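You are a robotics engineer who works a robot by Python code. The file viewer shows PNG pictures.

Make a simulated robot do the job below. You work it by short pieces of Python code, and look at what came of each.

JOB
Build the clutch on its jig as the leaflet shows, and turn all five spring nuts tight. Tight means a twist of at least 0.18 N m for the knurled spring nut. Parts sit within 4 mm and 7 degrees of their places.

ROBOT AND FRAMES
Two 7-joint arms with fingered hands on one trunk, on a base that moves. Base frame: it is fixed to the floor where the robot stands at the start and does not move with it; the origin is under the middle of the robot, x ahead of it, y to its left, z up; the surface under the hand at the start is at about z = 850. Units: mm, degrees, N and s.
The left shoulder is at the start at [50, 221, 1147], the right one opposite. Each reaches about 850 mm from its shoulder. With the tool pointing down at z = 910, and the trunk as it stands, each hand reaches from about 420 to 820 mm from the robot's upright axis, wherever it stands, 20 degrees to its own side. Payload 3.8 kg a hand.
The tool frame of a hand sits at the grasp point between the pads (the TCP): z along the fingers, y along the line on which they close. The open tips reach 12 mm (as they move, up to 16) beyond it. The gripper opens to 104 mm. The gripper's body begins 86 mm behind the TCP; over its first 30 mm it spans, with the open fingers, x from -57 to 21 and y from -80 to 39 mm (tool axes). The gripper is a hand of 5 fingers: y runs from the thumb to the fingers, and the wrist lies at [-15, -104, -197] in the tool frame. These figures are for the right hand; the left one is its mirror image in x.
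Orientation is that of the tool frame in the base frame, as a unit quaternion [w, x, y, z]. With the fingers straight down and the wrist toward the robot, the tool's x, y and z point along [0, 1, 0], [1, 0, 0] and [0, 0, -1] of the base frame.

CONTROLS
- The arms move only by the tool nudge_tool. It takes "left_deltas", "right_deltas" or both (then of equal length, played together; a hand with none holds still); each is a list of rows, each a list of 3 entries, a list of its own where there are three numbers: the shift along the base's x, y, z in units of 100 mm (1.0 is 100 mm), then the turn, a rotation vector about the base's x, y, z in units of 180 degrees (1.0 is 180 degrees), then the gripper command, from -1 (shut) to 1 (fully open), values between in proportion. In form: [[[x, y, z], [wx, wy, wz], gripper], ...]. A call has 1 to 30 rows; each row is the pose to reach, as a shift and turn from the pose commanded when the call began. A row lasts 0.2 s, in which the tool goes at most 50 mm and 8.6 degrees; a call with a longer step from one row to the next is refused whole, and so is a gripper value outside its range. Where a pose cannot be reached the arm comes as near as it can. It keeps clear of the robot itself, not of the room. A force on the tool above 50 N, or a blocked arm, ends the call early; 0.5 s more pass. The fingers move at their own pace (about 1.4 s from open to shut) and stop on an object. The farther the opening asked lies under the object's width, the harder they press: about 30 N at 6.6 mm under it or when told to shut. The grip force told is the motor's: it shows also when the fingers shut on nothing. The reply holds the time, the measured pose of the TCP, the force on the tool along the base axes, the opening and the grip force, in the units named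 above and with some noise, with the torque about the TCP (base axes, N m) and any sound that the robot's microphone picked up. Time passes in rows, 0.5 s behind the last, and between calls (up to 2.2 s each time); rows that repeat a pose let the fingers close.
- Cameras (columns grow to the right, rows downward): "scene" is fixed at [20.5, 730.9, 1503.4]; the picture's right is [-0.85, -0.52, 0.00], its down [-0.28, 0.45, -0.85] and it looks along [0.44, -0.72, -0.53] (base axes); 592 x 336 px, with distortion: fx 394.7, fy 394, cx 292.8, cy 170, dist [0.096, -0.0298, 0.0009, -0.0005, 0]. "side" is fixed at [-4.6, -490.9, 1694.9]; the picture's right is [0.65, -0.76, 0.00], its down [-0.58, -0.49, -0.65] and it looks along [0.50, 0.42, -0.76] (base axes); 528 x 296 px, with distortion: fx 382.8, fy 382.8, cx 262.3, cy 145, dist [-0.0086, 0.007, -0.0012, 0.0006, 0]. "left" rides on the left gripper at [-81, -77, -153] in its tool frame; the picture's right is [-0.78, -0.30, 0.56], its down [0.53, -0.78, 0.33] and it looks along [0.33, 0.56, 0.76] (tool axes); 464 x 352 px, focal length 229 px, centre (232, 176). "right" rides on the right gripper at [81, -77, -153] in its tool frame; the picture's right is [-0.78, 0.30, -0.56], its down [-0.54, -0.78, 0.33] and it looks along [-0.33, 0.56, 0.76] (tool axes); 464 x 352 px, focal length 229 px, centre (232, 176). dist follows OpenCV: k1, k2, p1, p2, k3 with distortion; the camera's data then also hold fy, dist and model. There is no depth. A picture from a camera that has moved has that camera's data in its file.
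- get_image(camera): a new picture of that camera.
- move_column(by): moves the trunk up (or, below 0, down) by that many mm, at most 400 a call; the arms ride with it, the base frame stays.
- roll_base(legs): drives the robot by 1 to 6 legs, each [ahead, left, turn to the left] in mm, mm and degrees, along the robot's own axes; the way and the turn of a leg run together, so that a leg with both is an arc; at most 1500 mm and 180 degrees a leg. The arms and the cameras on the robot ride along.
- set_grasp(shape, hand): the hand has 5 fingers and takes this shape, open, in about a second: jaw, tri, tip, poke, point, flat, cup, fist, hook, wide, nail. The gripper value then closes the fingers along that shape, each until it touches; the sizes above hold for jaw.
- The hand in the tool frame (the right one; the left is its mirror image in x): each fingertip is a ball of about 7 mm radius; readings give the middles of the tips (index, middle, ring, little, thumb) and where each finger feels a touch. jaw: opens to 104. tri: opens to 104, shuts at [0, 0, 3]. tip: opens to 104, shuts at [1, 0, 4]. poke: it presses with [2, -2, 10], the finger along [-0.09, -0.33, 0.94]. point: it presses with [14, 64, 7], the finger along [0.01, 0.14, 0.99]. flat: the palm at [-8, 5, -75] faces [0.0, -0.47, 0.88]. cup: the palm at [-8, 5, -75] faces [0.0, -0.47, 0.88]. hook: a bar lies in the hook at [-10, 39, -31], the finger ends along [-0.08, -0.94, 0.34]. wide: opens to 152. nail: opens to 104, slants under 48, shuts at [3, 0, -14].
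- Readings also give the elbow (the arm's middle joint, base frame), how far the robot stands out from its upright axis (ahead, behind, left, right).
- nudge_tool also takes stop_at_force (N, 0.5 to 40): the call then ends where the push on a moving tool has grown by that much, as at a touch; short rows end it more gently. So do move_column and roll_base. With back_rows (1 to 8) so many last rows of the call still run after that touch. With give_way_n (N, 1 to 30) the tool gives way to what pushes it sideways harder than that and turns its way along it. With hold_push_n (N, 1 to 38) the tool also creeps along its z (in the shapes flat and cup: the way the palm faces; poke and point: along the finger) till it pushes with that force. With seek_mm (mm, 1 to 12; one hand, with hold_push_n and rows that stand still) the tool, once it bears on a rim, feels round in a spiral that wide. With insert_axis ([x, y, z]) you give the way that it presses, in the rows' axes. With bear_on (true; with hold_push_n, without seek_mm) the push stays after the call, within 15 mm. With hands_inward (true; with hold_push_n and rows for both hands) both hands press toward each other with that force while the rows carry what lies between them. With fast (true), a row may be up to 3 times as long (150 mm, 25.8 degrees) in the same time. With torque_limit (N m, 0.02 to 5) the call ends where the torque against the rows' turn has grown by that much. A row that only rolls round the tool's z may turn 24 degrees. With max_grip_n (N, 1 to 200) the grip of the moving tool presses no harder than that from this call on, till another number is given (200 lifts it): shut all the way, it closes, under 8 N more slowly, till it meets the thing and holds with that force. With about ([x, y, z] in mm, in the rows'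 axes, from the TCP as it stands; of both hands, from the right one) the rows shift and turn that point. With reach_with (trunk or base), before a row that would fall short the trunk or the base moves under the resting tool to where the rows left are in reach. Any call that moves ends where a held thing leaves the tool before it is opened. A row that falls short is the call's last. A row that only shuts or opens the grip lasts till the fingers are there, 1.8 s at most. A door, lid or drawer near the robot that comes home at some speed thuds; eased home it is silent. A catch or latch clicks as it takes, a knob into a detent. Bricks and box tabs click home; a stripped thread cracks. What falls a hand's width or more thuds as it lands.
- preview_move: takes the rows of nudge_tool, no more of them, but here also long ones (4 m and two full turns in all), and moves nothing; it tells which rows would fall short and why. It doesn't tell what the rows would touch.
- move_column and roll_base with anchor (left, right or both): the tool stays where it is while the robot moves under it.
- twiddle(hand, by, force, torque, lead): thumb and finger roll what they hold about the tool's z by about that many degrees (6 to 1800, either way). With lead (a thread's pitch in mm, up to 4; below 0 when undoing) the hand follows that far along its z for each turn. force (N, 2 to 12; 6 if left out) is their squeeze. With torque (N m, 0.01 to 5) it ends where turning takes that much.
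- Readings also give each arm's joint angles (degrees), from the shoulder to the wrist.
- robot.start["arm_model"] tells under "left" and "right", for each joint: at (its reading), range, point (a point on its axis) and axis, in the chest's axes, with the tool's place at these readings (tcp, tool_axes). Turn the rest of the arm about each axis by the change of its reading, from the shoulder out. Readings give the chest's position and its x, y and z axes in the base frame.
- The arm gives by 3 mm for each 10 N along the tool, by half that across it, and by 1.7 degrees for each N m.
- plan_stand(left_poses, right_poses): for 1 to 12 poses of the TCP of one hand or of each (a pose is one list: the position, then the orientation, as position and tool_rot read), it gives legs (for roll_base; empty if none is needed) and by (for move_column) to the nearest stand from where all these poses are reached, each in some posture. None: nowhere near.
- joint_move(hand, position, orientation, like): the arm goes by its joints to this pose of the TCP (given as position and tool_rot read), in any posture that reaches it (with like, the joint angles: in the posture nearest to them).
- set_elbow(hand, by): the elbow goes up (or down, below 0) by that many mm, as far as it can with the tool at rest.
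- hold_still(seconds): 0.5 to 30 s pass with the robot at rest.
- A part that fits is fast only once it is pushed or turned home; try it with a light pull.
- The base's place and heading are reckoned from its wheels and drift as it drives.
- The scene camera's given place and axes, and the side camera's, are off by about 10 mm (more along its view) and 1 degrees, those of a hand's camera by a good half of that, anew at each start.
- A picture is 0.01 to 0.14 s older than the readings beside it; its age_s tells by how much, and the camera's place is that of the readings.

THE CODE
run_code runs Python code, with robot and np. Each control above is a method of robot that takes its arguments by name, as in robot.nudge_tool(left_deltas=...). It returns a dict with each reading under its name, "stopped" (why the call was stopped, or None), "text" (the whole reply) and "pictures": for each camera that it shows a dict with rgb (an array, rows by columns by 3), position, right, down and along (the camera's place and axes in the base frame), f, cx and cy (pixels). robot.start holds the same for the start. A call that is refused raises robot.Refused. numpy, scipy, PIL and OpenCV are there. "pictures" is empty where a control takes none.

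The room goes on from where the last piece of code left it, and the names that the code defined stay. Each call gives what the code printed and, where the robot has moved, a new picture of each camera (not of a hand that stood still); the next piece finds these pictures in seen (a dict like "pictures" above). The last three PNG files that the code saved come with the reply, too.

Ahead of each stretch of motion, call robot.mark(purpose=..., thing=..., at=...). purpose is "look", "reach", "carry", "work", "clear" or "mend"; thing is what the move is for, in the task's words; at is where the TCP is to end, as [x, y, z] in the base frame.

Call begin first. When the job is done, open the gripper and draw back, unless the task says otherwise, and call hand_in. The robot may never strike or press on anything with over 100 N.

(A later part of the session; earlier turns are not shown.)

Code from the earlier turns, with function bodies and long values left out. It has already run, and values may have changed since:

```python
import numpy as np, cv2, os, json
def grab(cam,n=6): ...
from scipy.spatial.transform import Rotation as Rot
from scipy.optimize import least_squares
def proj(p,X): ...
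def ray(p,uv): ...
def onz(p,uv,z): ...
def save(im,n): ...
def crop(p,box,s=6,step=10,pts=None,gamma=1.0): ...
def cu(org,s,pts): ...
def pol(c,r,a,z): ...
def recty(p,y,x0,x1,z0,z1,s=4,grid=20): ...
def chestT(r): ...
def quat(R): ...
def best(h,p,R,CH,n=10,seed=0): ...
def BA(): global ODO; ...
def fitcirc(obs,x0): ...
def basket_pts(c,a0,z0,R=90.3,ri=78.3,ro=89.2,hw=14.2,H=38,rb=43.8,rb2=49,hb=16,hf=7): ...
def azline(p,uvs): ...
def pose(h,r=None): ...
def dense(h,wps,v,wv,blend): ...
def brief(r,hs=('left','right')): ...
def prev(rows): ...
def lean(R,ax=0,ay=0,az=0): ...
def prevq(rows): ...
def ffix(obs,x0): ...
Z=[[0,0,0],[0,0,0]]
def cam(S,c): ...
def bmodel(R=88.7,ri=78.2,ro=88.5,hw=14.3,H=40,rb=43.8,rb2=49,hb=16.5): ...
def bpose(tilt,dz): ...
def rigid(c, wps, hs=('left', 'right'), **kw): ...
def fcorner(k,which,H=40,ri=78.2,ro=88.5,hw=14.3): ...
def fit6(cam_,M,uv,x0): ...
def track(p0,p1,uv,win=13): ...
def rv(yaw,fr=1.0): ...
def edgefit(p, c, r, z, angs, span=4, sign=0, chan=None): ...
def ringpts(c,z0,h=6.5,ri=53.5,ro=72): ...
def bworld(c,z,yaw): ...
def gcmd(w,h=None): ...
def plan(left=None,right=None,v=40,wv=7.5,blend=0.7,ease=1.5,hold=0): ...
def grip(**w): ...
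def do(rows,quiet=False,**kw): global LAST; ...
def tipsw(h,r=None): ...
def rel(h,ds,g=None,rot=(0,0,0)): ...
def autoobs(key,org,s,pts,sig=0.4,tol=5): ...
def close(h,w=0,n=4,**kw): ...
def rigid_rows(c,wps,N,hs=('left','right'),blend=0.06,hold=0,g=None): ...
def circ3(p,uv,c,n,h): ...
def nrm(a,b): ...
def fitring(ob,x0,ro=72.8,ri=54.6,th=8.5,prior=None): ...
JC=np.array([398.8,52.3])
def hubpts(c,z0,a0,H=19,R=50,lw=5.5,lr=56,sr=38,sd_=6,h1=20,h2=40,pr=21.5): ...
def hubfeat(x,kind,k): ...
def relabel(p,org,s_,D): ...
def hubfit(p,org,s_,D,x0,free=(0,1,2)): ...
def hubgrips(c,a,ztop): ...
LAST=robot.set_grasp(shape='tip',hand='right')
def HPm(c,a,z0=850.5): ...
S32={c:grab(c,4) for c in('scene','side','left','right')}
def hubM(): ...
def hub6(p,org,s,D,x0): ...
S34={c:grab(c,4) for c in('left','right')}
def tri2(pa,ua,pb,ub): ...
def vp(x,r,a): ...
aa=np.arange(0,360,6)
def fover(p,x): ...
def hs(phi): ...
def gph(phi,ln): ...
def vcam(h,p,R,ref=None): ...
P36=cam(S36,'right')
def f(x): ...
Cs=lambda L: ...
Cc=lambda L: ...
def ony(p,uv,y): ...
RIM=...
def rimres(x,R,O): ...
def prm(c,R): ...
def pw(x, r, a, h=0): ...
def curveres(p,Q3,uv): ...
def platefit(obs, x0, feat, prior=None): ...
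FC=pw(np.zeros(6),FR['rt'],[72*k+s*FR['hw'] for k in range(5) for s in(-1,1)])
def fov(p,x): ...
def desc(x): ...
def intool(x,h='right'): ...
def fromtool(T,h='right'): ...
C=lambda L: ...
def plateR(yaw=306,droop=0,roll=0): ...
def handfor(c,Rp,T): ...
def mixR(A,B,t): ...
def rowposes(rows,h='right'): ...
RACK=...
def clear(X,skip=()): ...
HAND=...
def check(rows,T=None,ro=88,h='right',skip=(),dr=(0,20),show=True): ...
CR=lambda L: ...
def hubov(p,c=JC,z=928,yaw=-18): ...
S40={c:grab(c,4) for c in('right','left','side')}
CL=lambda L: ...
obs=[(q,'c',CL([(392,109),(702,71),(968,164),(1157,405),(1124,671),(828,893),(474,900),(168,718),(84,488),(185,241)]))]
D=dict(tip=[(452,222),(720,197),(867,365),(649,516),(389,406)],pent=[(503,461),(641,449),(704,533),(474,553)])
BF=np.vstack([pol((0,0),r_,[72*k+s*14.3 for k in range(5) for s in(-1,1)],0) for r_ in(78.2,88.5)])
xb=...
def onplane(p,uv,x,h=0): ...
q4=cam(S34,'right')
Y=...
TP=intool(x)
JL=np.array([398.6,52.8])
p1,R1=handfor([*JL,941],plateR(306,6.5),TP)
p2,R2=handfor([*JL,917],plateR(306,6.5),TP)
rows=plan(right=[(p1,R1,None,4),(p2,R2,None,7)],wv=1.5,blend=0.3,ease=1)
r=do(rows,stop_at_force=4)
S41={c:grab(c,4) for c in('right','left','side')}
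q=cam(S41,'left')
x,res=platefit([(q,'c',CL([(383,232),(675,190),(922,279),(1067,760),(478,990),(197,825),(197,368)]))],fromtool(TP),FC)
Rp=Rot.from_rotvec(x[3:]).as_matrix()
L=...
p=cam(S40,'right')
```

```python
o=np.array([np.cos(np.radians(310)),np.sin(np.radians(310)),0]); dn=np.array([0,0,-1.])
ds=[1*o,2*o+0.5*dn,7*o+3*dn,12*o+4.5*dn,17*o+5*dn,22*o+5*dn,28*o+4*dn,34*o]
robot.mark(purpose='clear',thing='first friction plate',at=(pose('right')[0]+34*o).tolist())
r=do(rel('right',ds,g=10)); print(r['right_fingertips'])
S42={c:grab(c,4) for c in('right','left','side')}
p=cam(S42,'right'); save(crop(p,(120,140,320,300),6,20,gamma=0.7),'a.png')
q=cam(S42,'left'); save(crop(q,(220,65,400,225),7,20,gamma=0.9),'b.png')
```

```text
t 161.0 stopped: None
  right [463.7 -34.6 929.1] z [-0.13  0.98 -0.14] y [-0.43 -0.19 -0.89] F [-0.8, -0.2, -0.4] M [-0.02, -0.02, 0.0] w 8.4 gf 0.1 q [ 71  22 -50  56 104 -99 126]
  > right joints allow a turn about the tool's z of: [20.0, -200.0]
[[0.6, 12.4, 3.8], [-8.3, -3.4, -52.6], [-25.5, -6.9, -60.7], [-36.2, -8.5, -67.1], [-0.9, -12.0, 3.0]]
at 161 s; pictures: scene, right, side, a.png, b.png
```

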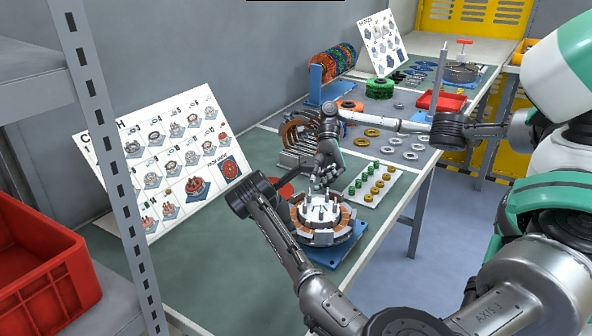

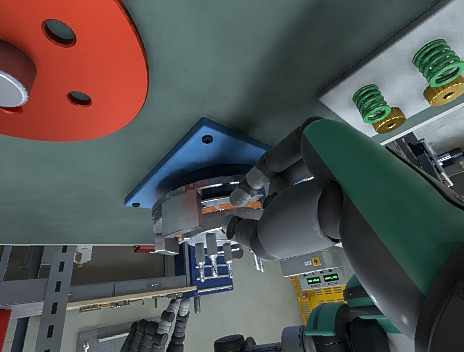

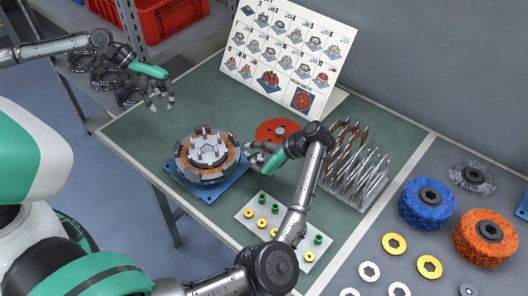

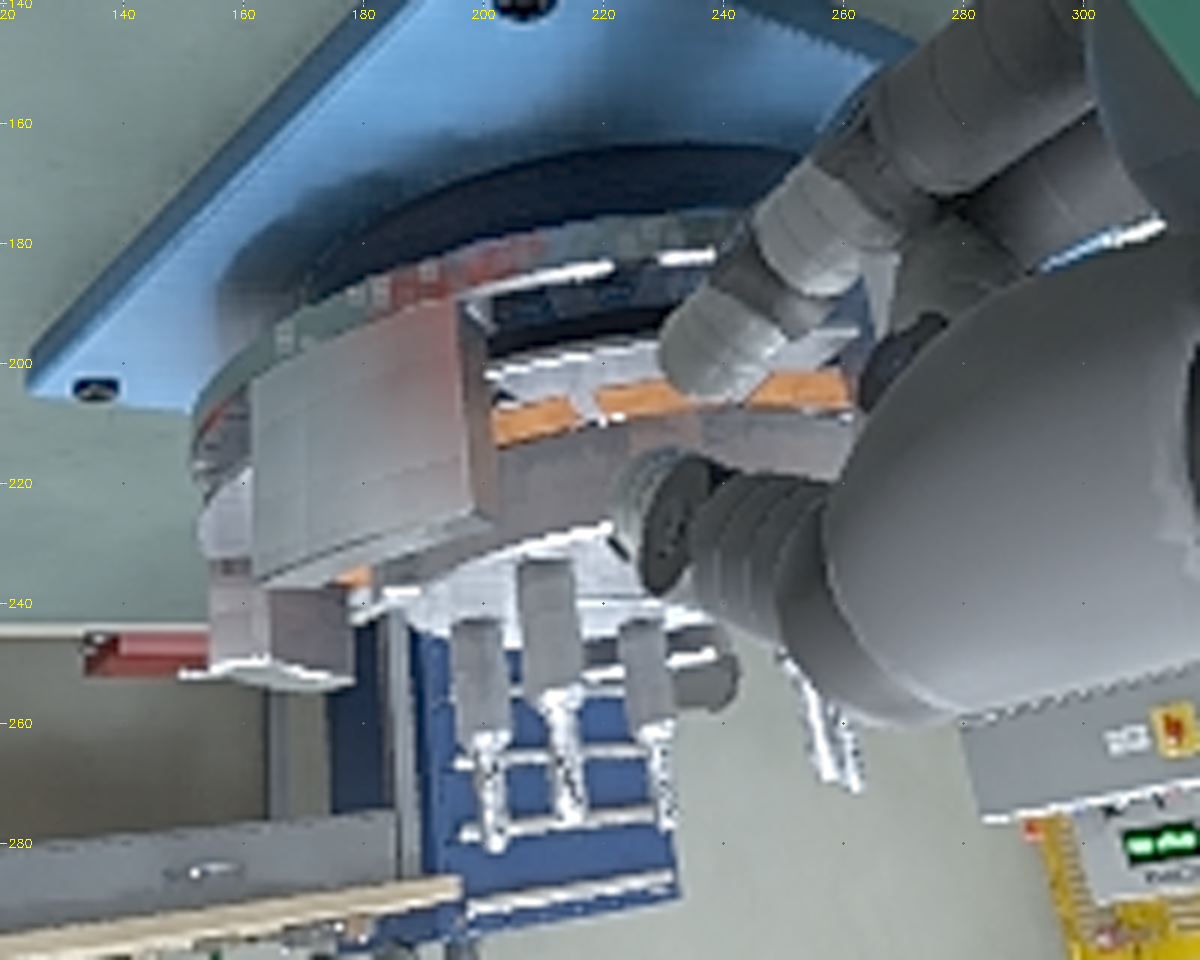

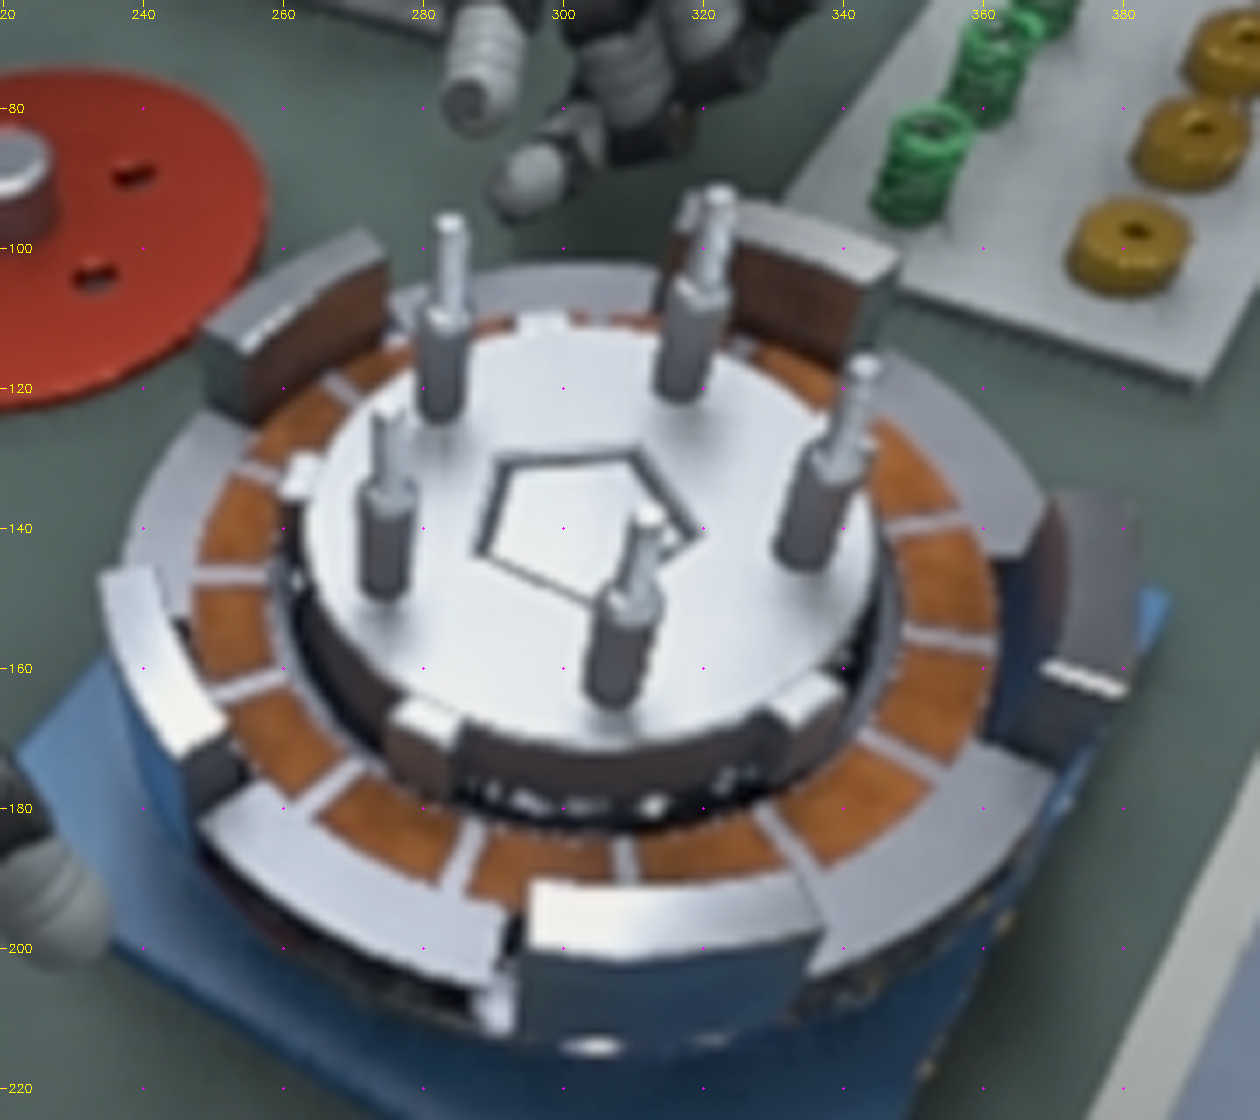

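```python
S42['scene']=grab('scene',4); CH=chestT(LAST)
p0,R0=pose('right'); H=HAND[:3,:3]@R0.T+p0; print(np.round(H))
def sph(p,c,r):
    d=c-p['position']; d/=np.linalg.norm(d); a=np.cross(d,[0,0,1]); a/=np.linalg.norm(a); b=np.cross(d,a); t=np.radians(np.arange(0,360,15))
    return proj(p,c+r*(np.cos(t)[:,None]*a+np.sin(t)[:,None]*b))
p=cam(S42,'side'); A=crop(p,(260,90,380,200),6,20,gamma=0.8,pts=np.vstack([sph(p,H[0],28),sph(p,H[2],48)]))
p=cam(S42,'scene'); B=crop(p,(270,80,390,190),6,20,gamma=0.8,pts=np.vstack([sph(p,H[0],28),sph(p,H[2],48)]))
save(np.hstack([A,B]),'a.png')
N0=np.array([-0.2,-0.96,-0.17]); N0/=np.linalg.norm(N0)
def gpn(phi,N=N0):
    # hand pose whose natural pinch normal is +Y; fingers phi below the horizontal, seen along Y
    z=np.array([0,0,1.]); a=z-N*(N@z); a/=np.linalg.norm(a); A=np.c_[a,N,np.cross(a,N)]
    w=np.array([np.cos(np.radians(phi)),0,-np.sin(np.radians(phi))]); Y=np.array([0,1.,0]); return np.c_[w,Y,np.cross(w,Y)]@A.T
def Tnom(phi,r,N=N0,sag=0):
    R=gpn(phi,N); Rp=np.c_[[0,0,1],[1,0,0],[0,1,0]]; return np.array([0,0,3.])+R.T@[0,0,-r],R.T@Rp
for phi in(70,78,85,90):
    for y,z in((-343,997),(-343,1050),(-287,997),(-287,1050)):
        o=best('right',[606,y,z],gpn(phi),CH,5); print('pick',phi,y,z,round(o[0]),np.round(o[1]))
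    T=Tnom(phi,63)
    for gap in(306,234):
        ph,Rh=handfor([*JC,920],plateR(gap,-3),T); o=best('right',ph,Rh,CH,6); Hh=HAND[:,:3]@Rh.T+ph
        print('  place',gap,np.round(ph),np.round(Rh[:,2],2),round(o[0]),np.round(o[1]),np.round(o[2][3]),'wrist',np.round(Hh[2]),np.round(clear(Hh[[0,2]])['F2']))
```

```text
[[ 589. -166.  983.]
 [ 566. -173. 1005.]
 [ 521. -209. 1056.]]
pick 70 -343 997 16 [ 78.  -7.  14.  41. -62. -95.  97.]
pick 70 -343 1050 16 [ 85.  -5.  10.  39. -58. -99.  95.]
pick 70 -287 997 10 [ 80. -13.  15.  38. -66. -97. 101.]
pick 70 -287 1050 12 [  86.  -11.   12.   35.  -62. -101.   99.]
  place 306 [437.  -1. 917.] [-0.28  0.95 -0.12] 11 [  59.   14.  -31.   64.   82. -104.  115.] [ 188. -277.  986.] wrist [ 496. -175. 1045.] [88. 71.]
  place 234 [359.  -0. 917.] [ 0.82  0.56 -0.12] 11 [  19.   26.  -35.  133.   27.  -76. -155.] [  27. -332.  888.] wrist [ 213. -110. 1045.] [235. 334.]
pick 78 -343 997 -2 [ 97.  -6.  53.  11. -99. -90. 103.]
pick 78 -343 1050 -5 [103.  -4.  52.   5. -98. -94. 102.]
pick 78 -287 997 -5 [100.  -4. -83.   5.  37. -96. 113.]
pick 78 -287 1050 -9 [105.  -5. -89.   3.  44. -98. 109.]
  place 306 [437.  -1. 917.] [-0.41  0.91 -0.12] 8 [  65.   11.  -35.   54.   84. -107.  105.] [ 206. -262. 1009.] wrist [ 519. -165. 1045.] [107.  61.]
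  place 234 [360.  -1. 917.] [ 0.74  0.67 -0.12] 13 [  33.   41.  -45.  131. -138.   65.   28.] [  67. -398.  946.] wrist [ 229. -129. 1045.] [211. 314.]
pick 85 -343 997 -19 [  94.  -11.   55.   22. -102.  -92.   93.]
pick 85 -343 1050 -22 [  95.   -7.   27.   22.  -74. -100.   89.]
pick 85 -287 997 -22 [ 92. -15.  47.  22. -95. -97.  96.]
pick 85 -287 1050 -26 [ 107.    3.  -98.   18.   53. -106.  110.]
  place 306 [437.  -1. 917.] [-0.51  0.85 -0.12] 5 [  71.    8.  -39.   42.   84. -110.   95.] [ 221. -243. 1035.] wrist [ 538. -154. 1045.] [126.  61.]
  place 234 [360.  -1. 917.] [ 0.65  0.75 -0.12] 15 [  39.   47.  -49.  129. -128.   59.   21.] [  78. -418.  972.] wrist [ 245. -144. 1045.] [191. 295.]
pick 90 -343 997 -31 [ 96.  -2.   4.   9. -50. -99.  96.]
pick 90 -343 1050 -31 [  98.  -12.   54.   24. -103.  -96.   85.]
pick 90 -287 997 -35 [ 102.    3.  -96.   18.   51. -106.  109.]
pick 90 -287 1050 -35 [  97.  -16.   47.   23.  -96. -101.   88.]
  place 306 [438.  -1. 917.] [-0.58  0.8  -0.12] 5 [ 101.  -18.  140.   31. -106. -106.   56.] [ 235. -149. 1141.] wrist [ 550. -145. 1045.] [140.  65.]
  place 234 [360.  -1. 917.] [ 0.58  0.8  -0.12] 17 [  50.   53.  -59.  127. -119.   51.   18.] [  95. -438. 1013.] wrist [ 258. -153. 1045.] [176. 282.]
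at 161 s; pictures: a.png
```

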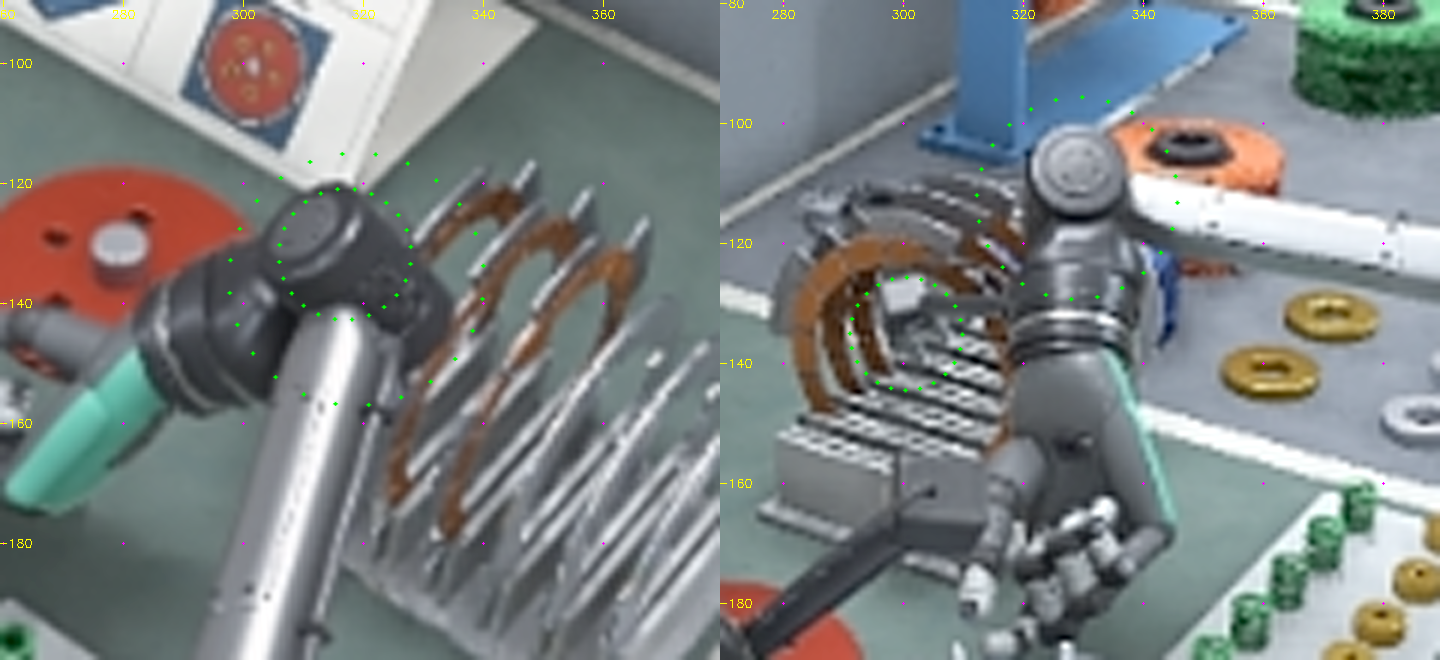

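```python
HAND=np.array([[81,-77,-153,26],[50,-85,-160,15],[-15,-104,-197,55],[-15,-60,-140,40],[-10,10,-90,30],[-38,10,-90,22],[0,31,-28,8.5],[5,30,-75,12],[-11,17,-25,8.5],[-27,15,-31,8.5],[-42,12,-45,8],[8,-33,-42,12],[5,-45,-90,22],[0,10,4,7],[0,-10,3,7]],float)
PHS=72; RgS=gpn(PHS); print(np.round(RgS,2))
def gpoint(c,r,R): return np.array(c,float)+[0,0,r]-3.3*R[:,2]
gS=gpoint([605,-343.5,930.5],64.5,RgS); preS=gS+[-9,0,30]
p0,R0=pose('right')
rows=plan(right=[(p0+[-4,2,55],mixR(R0,RgS,0.12),10),((480,-120,1060),mixR(R0,RgS,0.48)),((545,-290,1075),mixR(R0,RgS,0.9)),(preS+[-8,0,22],RgS,11),(preS,RgS,11,18)],blend=1.0)
check(rows); prevq(rows)
```

```text
[[ 0.92 -0.25  0.3 ]
 [-0.2  -0.96 -0.17]
 [ 0.34  0.1  -0.94]]
Traceback (most recent call last):
  File "code109", line 5, in <module>
    p0,R0=pose('right')
          ~~~~^^^^^^^^^
  File "code20", line 5, in pose
    r=r or LAST; M=T(r[h+'_position'],r[h+'_tool_rot']); return M[:3,3].copy(),M[:3,:3].copy()
                   ~^^^^^^^^^^^^^^^^^^^^^^^^^^^^^^^^^^^
TypeError: 'tuple' object is not callable
at 161 s; pictures: none, as the robot has not moved
```

```python
def T(p,q):
    M=np.eye(4); M[:3,:3]=Rot.from_quat([q[1],q[2],q[3],q[0]]).as_matrix(); M[:3,3]=p; return M
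def pose(h,r=None):
    r=r or LAST; q=r[h+'_tool_rot']; return np.array(r[h+'_position'],float),Rot.from_quat([q[1],q[2],q[3],q[0]]).as_matrix()
p0,R0=pose('right'); print(p0,np.round(R0,2),Z)
rows=plan(right=[(p0+[-4,2,55],mixR(R0,RgS,0.12),10),((480,-120,1060),mixR(R0,RgS,0.48)),((545,-290,1075),mixR(R0,RgS,0.9)),(preS+[-8,0,22],RgS,11),(preS,RgS,11,18)],blend=1.0)
check(rows); prevq(rows)
```

```text
[463.7 -34.6 929.1] [[ 0.89 -0.43 -0.13]
 [ 0.06 -0.19  0.98]
 [-0.44 -0.89 -0.14]] [[0, 0, 0], [0, 0, 0]]
{('hand', 'F2'): (12, 0, 0), ('hand', 'F3'): (23, 0, 2), ('hand', 'basket'): (7, 0, 13), ('hand', 'S2'): (20, 16, 14), ('hand', 'S3'): (14, 16, 14)}
[17] ['every row is in reach']
at 161 s; pictures: scene, side
```

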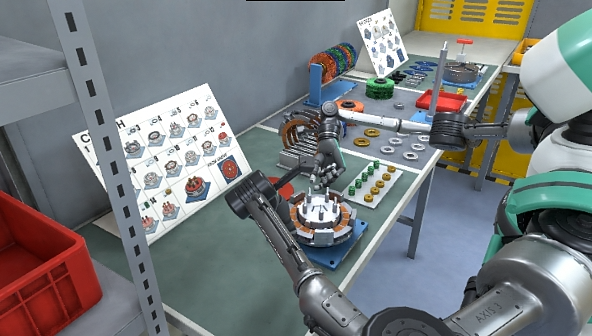

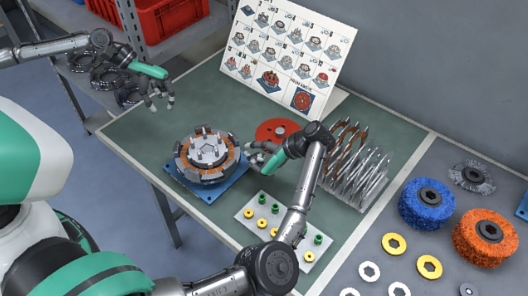

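```python
robot.mark(purpose='reach',thing='first steel plate',at=preS.tolist())
r=do(rows); print(preS,r['right_elbow'])
S43={c:grab(c,4) for c in('right','side','scene')}
p=cam(S43,'right'); save(crop(p,(130,130,330,330),6,20,gamma=0.8),'a.png')
```

```text
t 165.3 stopped: None
  right [ 595.1 -342.8 1028.3] z [ 0.3  -0.17 -0.94] y [-0.25 -0.96  0.1 ] F [0.4, 0.7, -0.3] M [0.02, -0.03, -0.02] w 10.8 gf 0.0 q [ 113   19 -116   44   70  -97  129]
  > right joints allow a turn about the tool's z of: [10.0, -120.0]
[ 595.   -342.94 1028.09] [232.3, -295.6, 1207.6]
at 165 s; pictures: scene, right, side, a.png
```

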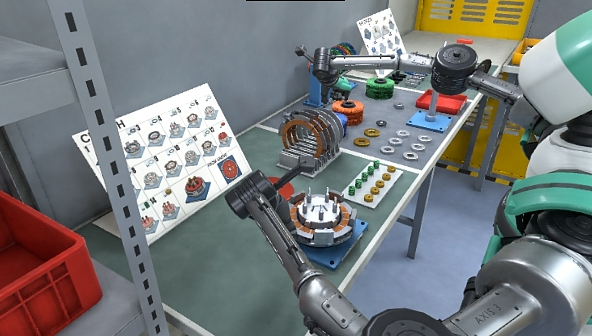

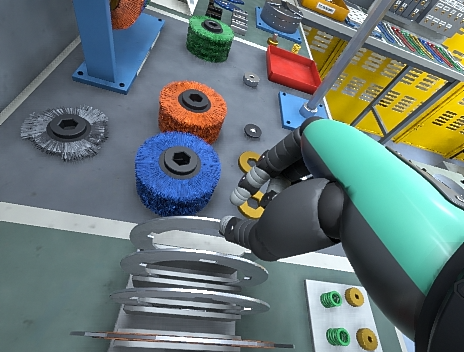

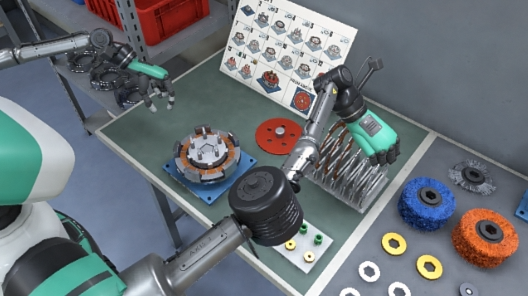

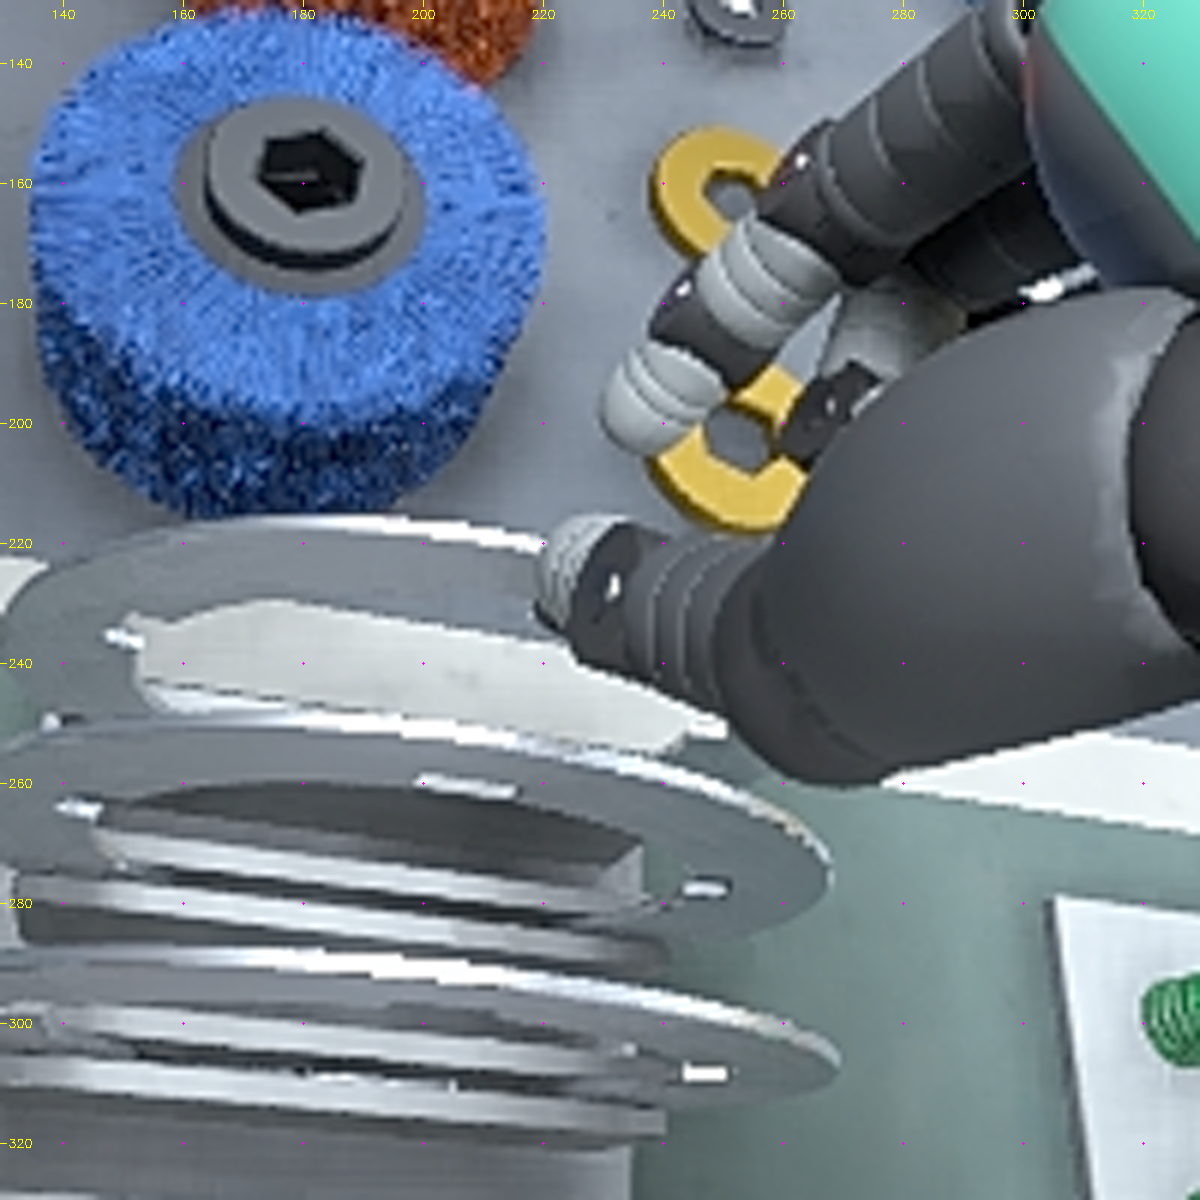

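```python
p=cam(S43,'right'); save(crop(p,(100,205,285,325),7,10,gamma=0.9),'a.png')
save(np.hstack([recty(p,-342.5,520,695,850,1015,s=3.5),recty(p,-314.5,520,695,850,1015,s=3.5)]),'b.png')
save(np.hstack([recty(P36,-342.5,520,695,850,1015,s=3.5),recty(cam(S32,'side'),-342.5,520,695,850,1015,s=3.5)]),'c.png')
```

```text
at 165 s; pictures: a.png, b.png, c.png
```

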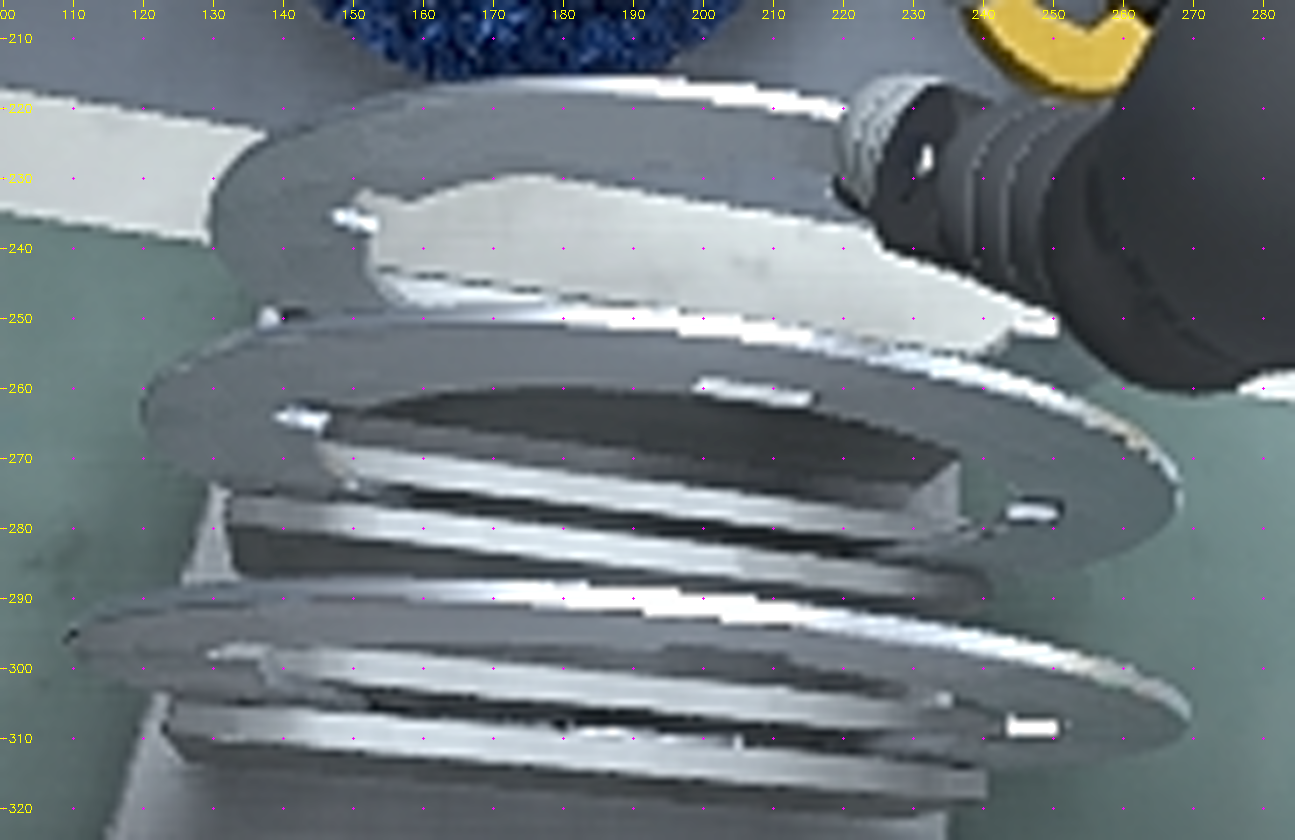

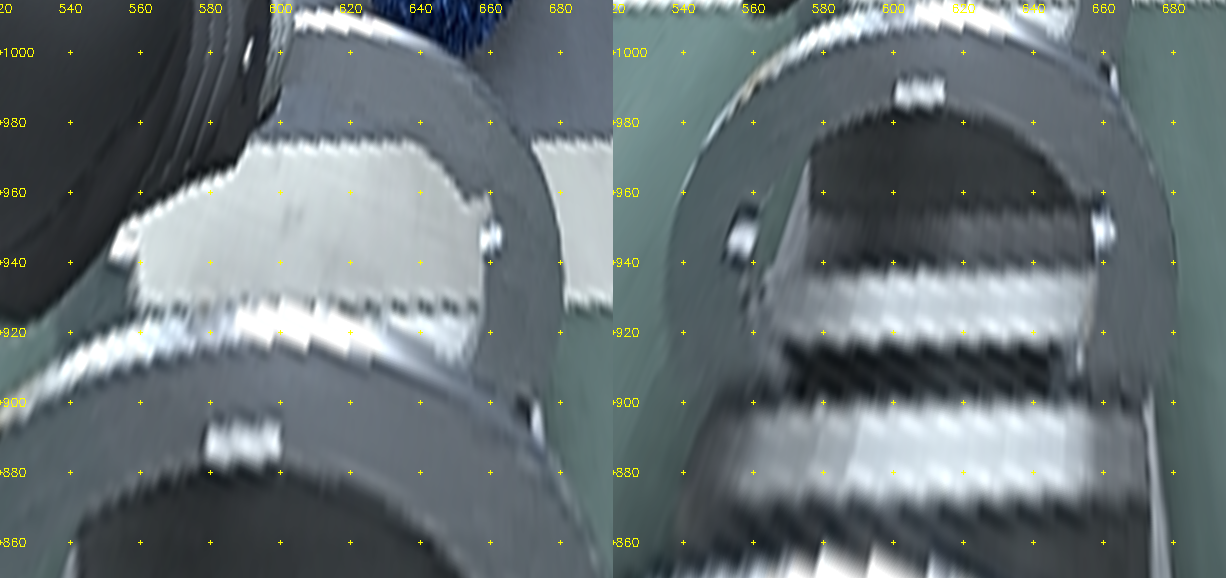

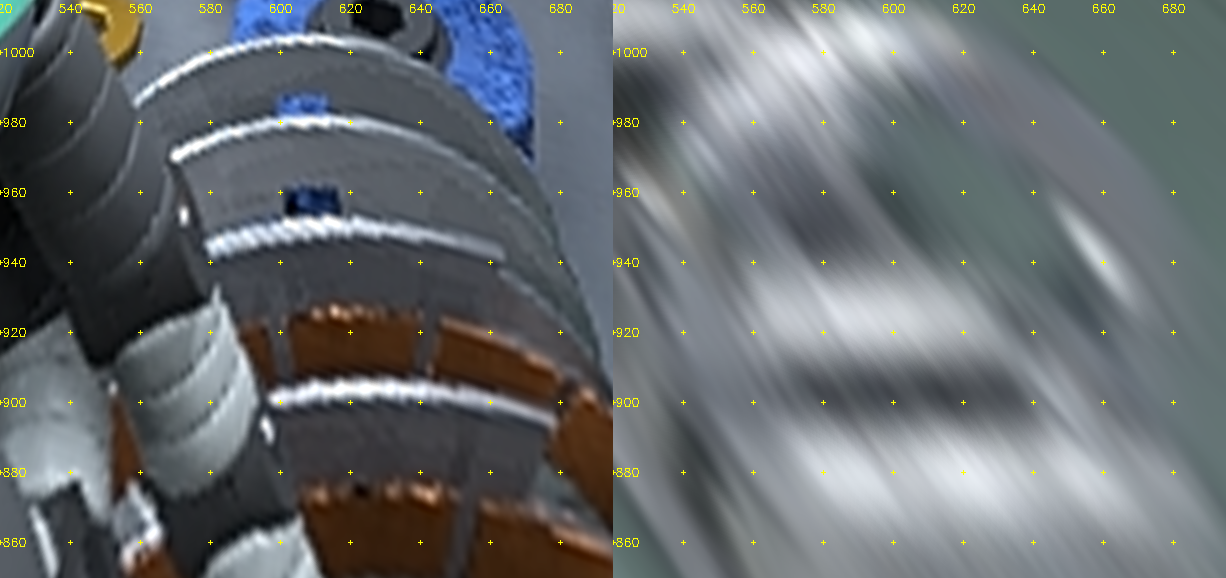

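```python
P43=cam(S43,'right'); C7=lambda L:cu((100,205),7,L)
RIM2={'S3':C7([(210,225),(250,150),(400,95),(560,84),(700,94),(830,110)]),'S2':C7([(142,410),(200,355),(400,316),(600,317),(800,338),(1000,384),(1140,445),(1180,500)]),'S1':C7([(70,635),(200,596),(400,586),(600,596),(800,616),(1000,648),(1140,690),(1186,718)])}
def rimres(x,R,O): return np.concatenate([curveres(p,vp(np.r_[x[:3],0,0,x[3]],R,np.arange(-40,220,0.25)),uv) for p,uv in O])
for k,y in(('S3',-343),('S2',-315),('S1',-287)):
    s=least_squares(lambda x:np.r_[rimres(x,x[4],RIM[k][:1]+[(P43,RIM2[k])]),0.3*rimres(x,x[4],RIM[k][1:]),(x[2]-x[4]-857)*0.5],[607.5,y,930,0,73],diff_step=1e-4,loss='soft_l1',x_scale=1); x=s.x; print(k,np.round(x,1),np.round(s.fun,1),'top',np.round(vp(np.r_[x[:3],0,0,x[3]],64,90),1))
print(np.round(tipsw('right')[[0,4]],1))
```

```text
S3 [ 607.7 -345.   929.5   -0.4   73.6] [ 1.8  0.2  0.1 -0.6 -0.2  3.7 -0.5 -0.4 -0.7 -0.2  0.3 -0.1  0.5  0.5  0.6  0.7  0.1  0.1  0.1  0.  -0.5] top [ 607.7 -345.4  993.5]
S2 [ 607.4 -315.9  929.5   -0.8   74.2] [ 1.4  0.6  0.4 -0.  -0.1  0.1 -0.4 -0.5 -0.6 -0.3 -0.1  0.3  0.2 -0.6  0.3  0.3  0.6  0.5  0.1  0.2  0.2  0.1 -0.9] top [ 607.4 -316.7  993.5]
S1 [ 607.6 -287.7  929.9   -0.8   73.9] [-0.3  0.6  0.9 -0.2 -0.4 -0.7 -0.2  0.1  0.2  0.7 -0.5  0.3  0.3  0.4  0.4  0.2  0.1  0.1 -0.5] top [ 607.6 -288.6  993.9]
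[[ 593.7 -355.5 1026.1]
 [ 599.9 -329.9 1024.2]]
at 165 s; pictures: none, as the robot has not moved
```

```python
def pickplate(name,mid,R,lift=52,w=11):
    g=np.array(mid,float)-R@[0.8,0,3.4]; p0=pose('right')[0]
    robot.mark(purpose='reach',thing=name,at=g.tolist())
    r=do(plan(right=[(g+[-2,0,17],R,w,12),(g,R,w,10)],ease=1),stop_at_force=5)
    e=np.array(mid)-tipsw('right')[[0,4]].mean(0); print('err',np.round(e,1))
    if r['stopped'] and np.linalg.norm(e)>4: return False
    e=np.clip(e,-2,2)*0.7
    r=do(rel('right',[e]*3,g=0)); print(r['right_fingertips'])
    if not(r['right_grasp_force']>25): return False
    p0,R0=pose('right'); robot.mark(purpose='carry',thing=name,at=(p0+[0,0,lift]).tolist())
    r=do(plan(right=[(p0+[0,0,lift],None,0,16)],ease=1)); print(r['right_fingertips']); return True
ok=pickplate('first steel plate',[607.8,-345.8,993.8],RgS,50)
S44={c:grab(c,4) for c in('right','side','scene')}
p=cam(S44,'right'); save(crop(p,(130,170,330,300),6,20,gamma=0.8),'a.png')
```

```text
t 167.1 stopped: None
  right [ 607.  -345.3  995.9] z [ 0.31 -0.17 -0.94] y [-0.25 -0.96  0.1 ] F [0.9, -1.1, -0.6] M [0.0, 0.0, 0.02] w 10.8 gf 0.0 q [ 109   17 -116   38   68  -93  129]
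  > right_touch: [-, -, -, -, [-1.7, -30.0, -15.5]]
  > right joints allow a turn about the tool's z of: [0.0, -110.0]
err [-0.7  0.   0.8]
t 168.4 stopped: None
  right [ 606.8 -343.1  994.8] z [ 0.31 -0.17 -0.94] y [-0.24 -0.96  0.1 ] F [1.2, 2.5, -0.4] M [0.0, -0.03, 0.01] w 0.4 gf 30.1 q [ 109   17 -116   39   68  -94  129]
  > left_mean force: [-0.28, 0.25, -0.02]
  > right_mean force: [0.72, 2.13, 0.11]
  > right_touch: [[1.1, 1.6, 1.8], -, -, -, [0.2, -2.0, 3.8]]
  > right joints allow a turn about the tool's z of: [10.0, -110.0]
[[2.4, 3.0, 2.8], [-8.9, -3.4, -53.0], [-25.3, -7.2, -61.3], [-35.5, -6.9, -67.2], [0.6, -4.9, 2.0]]
t 169.9 stopped: None
  right [ 606.1 -344.6 1046. ] z [ 0.31 -0.17 -0.94] y [-0.24 -0.97  0.1 ] F [-0.3, -0.6, -0.9] M [-0.01, -0.04, 0.01] w 0.0 gf 30.0 q [ 112   16 -114   36   68  -96  124]
  > right_touch: [[1.3, 0.7, 2.7], -, -, -, [0.8, -2.0, 2.6]]
  > right joints allow a turn about the tool's z of: [0.0, -180.0]
[[2.1, 5.2, 2.9], [-8.6, -2.3, -59.1], [-25.0, -4.1, -66.7], [-37.1, -4.9, -70.8], [0.6, -4.9, 2.0]]
at 170 s; pictures: scene, right, side, a.png
```

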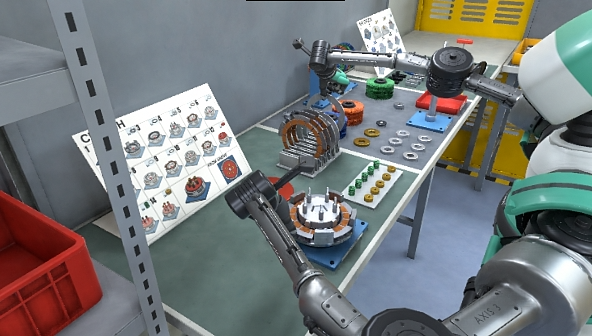

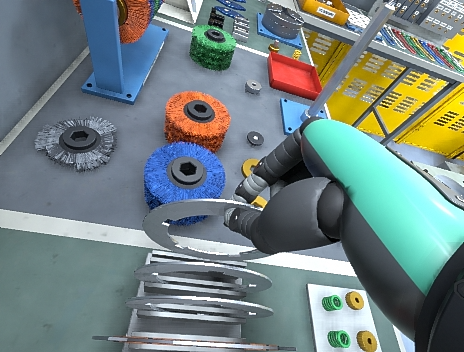

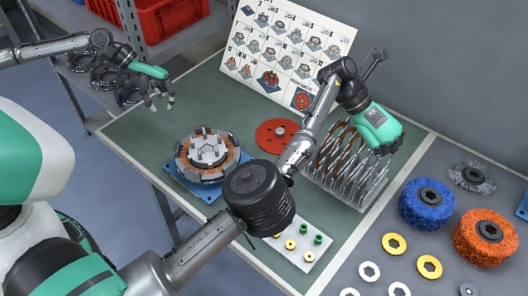

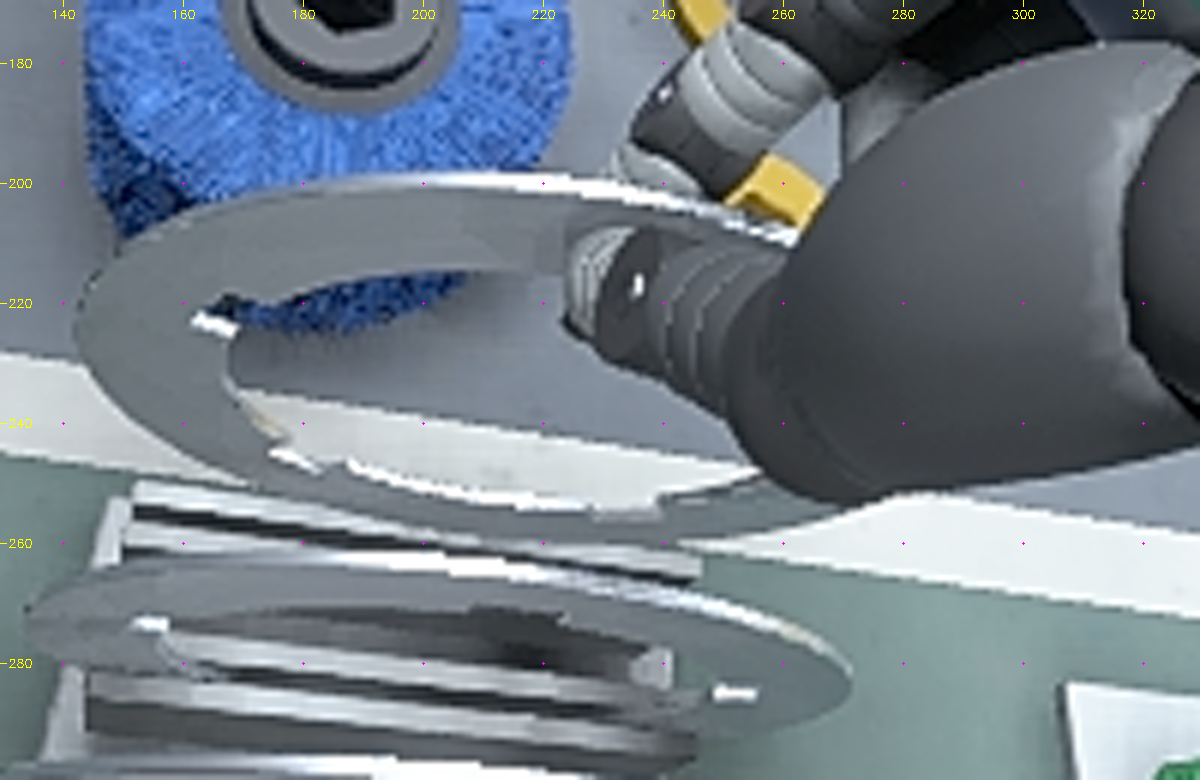

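```python
SR=dict(ri=51.3,ro=73.3,rn=56.5,hw=7.2)
def notchpts(r_,h=0):
    return np.array([[r_*np.cos(a)-s*SR['hw']*np.sin(a),r_*np.sin(a)+s*SR['hw']*np.cos(a),h] for a in np.radians(72*np.arange(5)) for s in(-1,1)])
SC=np.vstack([notchpts(SR['rn'],1),notchpts(50.8,1)])
def sov(p,x): return proj(p,np.vstack([pw(x,SR['ri'],aa,1),pw(x,SR['ro'],aa,1),Rot.from_rotvec(x[3:]).apply(SC)+x[:3]]))
p=cam(S44,'right'); C6=lambda L:cu((130,170),6,L)
x0=prm([607.6,-345,981],np.c_[[0,0,1],[1,0,0],[0,1,0]])
mid=tipsw('right')[[0,4]].mean(0)
def pinchprior(x,w=0.5):
    R=Rot.from_rotvec(x[3:]).as_matrix(); m=(mid-x[:3])@R; return np.r_[w*m[1],0.3*w*(m[2]-1.5)]
obs=[(p,(73.3,0),C6([(130,243),(300,186),(480,178),(640,192),(790,238)])),(p,(73.3,1),C6([(75,330),(150,440),(330,508),(560,541),(760,530)])),(p,(51.3,1),C6([(228,360),(400,487),(500,506),(700,505),(330,280),(460,270)])),(p,'c',C6([(213,322),(295,460)]))]
x,res=platefit(obs,x0,notchpts(53.7),prior=pinchprior); print(desc(x),res); TP=intool(x); print(np.round(TP[0],1),np.round(TP[1],2))
Rp=Rot.from_rotvec(x[3:]).as_matrix(); print('tips in plate',np.round((tipsw('right')[[0,4]]-x[:3])@Rp,1))
save(crop(p,(130,170,330,300),6,20,gamma=0.8,pts=sov(p,x)),'a.png')
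del RACK['S3']
p0,R0=pose('right'); ph,Rh=handfor([*JL,1022],plateR(306,-4,-8),TP); print(np.round(ph),np.round(Rh,2))
rows=plan(right=[((545,-346,1062),mixR(R0,Rh,0.03)),((465,-335,1092),mixR(R0,Rh,0.15)),((445,-200,1088),mixR(R0,Rh,0.6)),((445,-70,1055),mixR(R0,Rh,0.97)),(ph,Rh,None,22)],v=34,wv=6.5,blend=1.0,ease=2)
w=check(rows,TP,ro=74); prevq(rows)
```

```text
c [ 606.1 -345.2  984. ] rel [ 207.3 -397.5] yaw 351.0 droop 87.9 roll -2.0 n [0.01 1.   0.01] [ 0.5  0.3 -0.1  0.3 -1.   0.6  1.2 -0.  -0.5 -0.9 -1.2 -0.1  0.1  0.4  0.3 -0.6 -0.4  1.4 -0.4 -1.7 -0.1 -0.2]
[-20.9  -5.4  58.2] [[ 0.37  0.91 -0.18]
 [ 0.09 -0.23 -0.97]
 [-0.92  0.34 -0.17]]
tips in plate [[60.6 -0.6 -5. ]
 [59.9  0.1  5.2]]
[ 433.    1. 1019.] [[ 0.91 -0.28 -0.29]
 [ 0.23 -0.24  0.94]
 [-0.33 -0.93 -0.15]]
{('plate', 'S2'): (7, 4, 20), ('plate', 'rack'): (13, 0, 0), ('plate', 'S1'): (25, 4, 0), ('plate', 'F4'): (22, 6, 0), ('plate', 'F3'): (29, 7, 20), ('plate', 'studs'): (16, 20, 20)}
[23] ['every row is in reach']
at 170 s; pictures: scene, side, a.png
```

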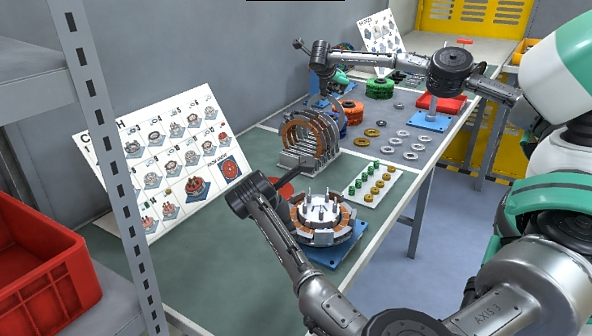

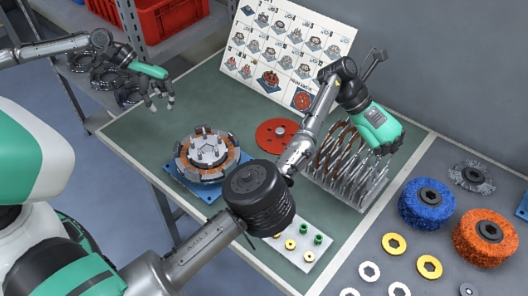

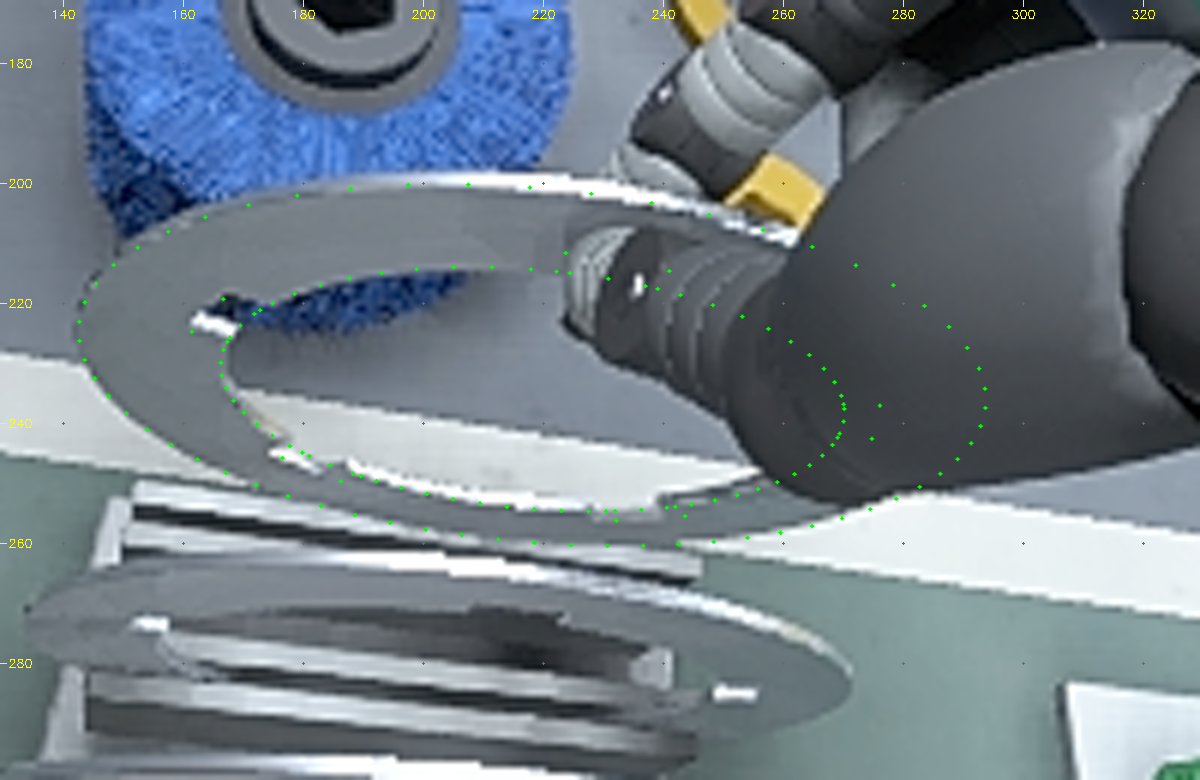

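```python
rows=plan(right=[((545,-348,1064),R0),((465,-345,1094),mixR(R0,Rh,0.10)),((442,-205,1088),mixR(R0,Rh,0.58)),((440,-70,1055),mixR(R0,Rh,0.97)),(ph,Rh,None,22)],v=34,wv=6.5,blend=1.0,ease=2)
w=check(rows,TP,ro=74)
robot.mark(purpose='carry',thing='first steel plate',at=ph.tolist())
r=do(rows); print(r['right_fingertips'],r['right_elbow'])
S45={c:grab(c,4) for c in('right','left','side')}
x=fromtool(TP); print(desc(x))
p=cam(S45,'right'); save(crop(p,(120,140,320,300),6,20,gamma=0.8),'a.png')
q=cam(S45,'left'); save(crop(q,(220,10,400,170),7,20,gamma=0.9),'b.png')
```

```text
{('plate', 'S2'): (14, 4, 0), ('plate', 'rack'): (14, 0, 20), ('plate', 'F4'): (23, 7, 20), ('plate', 'F3'): (29, 8, 20), ('plate', 'studs'): (16, 20, 20)}
t 174.9 stopped: None
  right [ 433.8    1.  1018.9] z [-0.29  0.94 -0.15] y [-0.28 -0.24 -0.93] F [-0.3, -0.5, -1.2] M [-0.12, -0.04, -0.04] w 0.5 gf 29.9 q [ 96  28 -87  64 134 -89 120]
  > right_touch: [[1.0, 1.5, 3.1], -, -, -, [1.5, -3.1, 1.0]]
  > right joints allow a turn about the tool's z of: [30.0, -220.0]
[[1.8, 4.0, 2.7], [-8.6, -2.3, -59.1], [-25.0, -4.1, -66.7], [-36.6, -6.2, -70.9], [-0.3, -7.0, 1.8]] [224.9, -333.8, 1143.9]
c [ 399.1   52.4 1022. ] rel [0.3 0.1] yaw 306.0 droop -3.9 roll -7.9 n [0.15 0.03 0.99]
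at 175 s; pictures: scene, right, side, a.png, b.png
```

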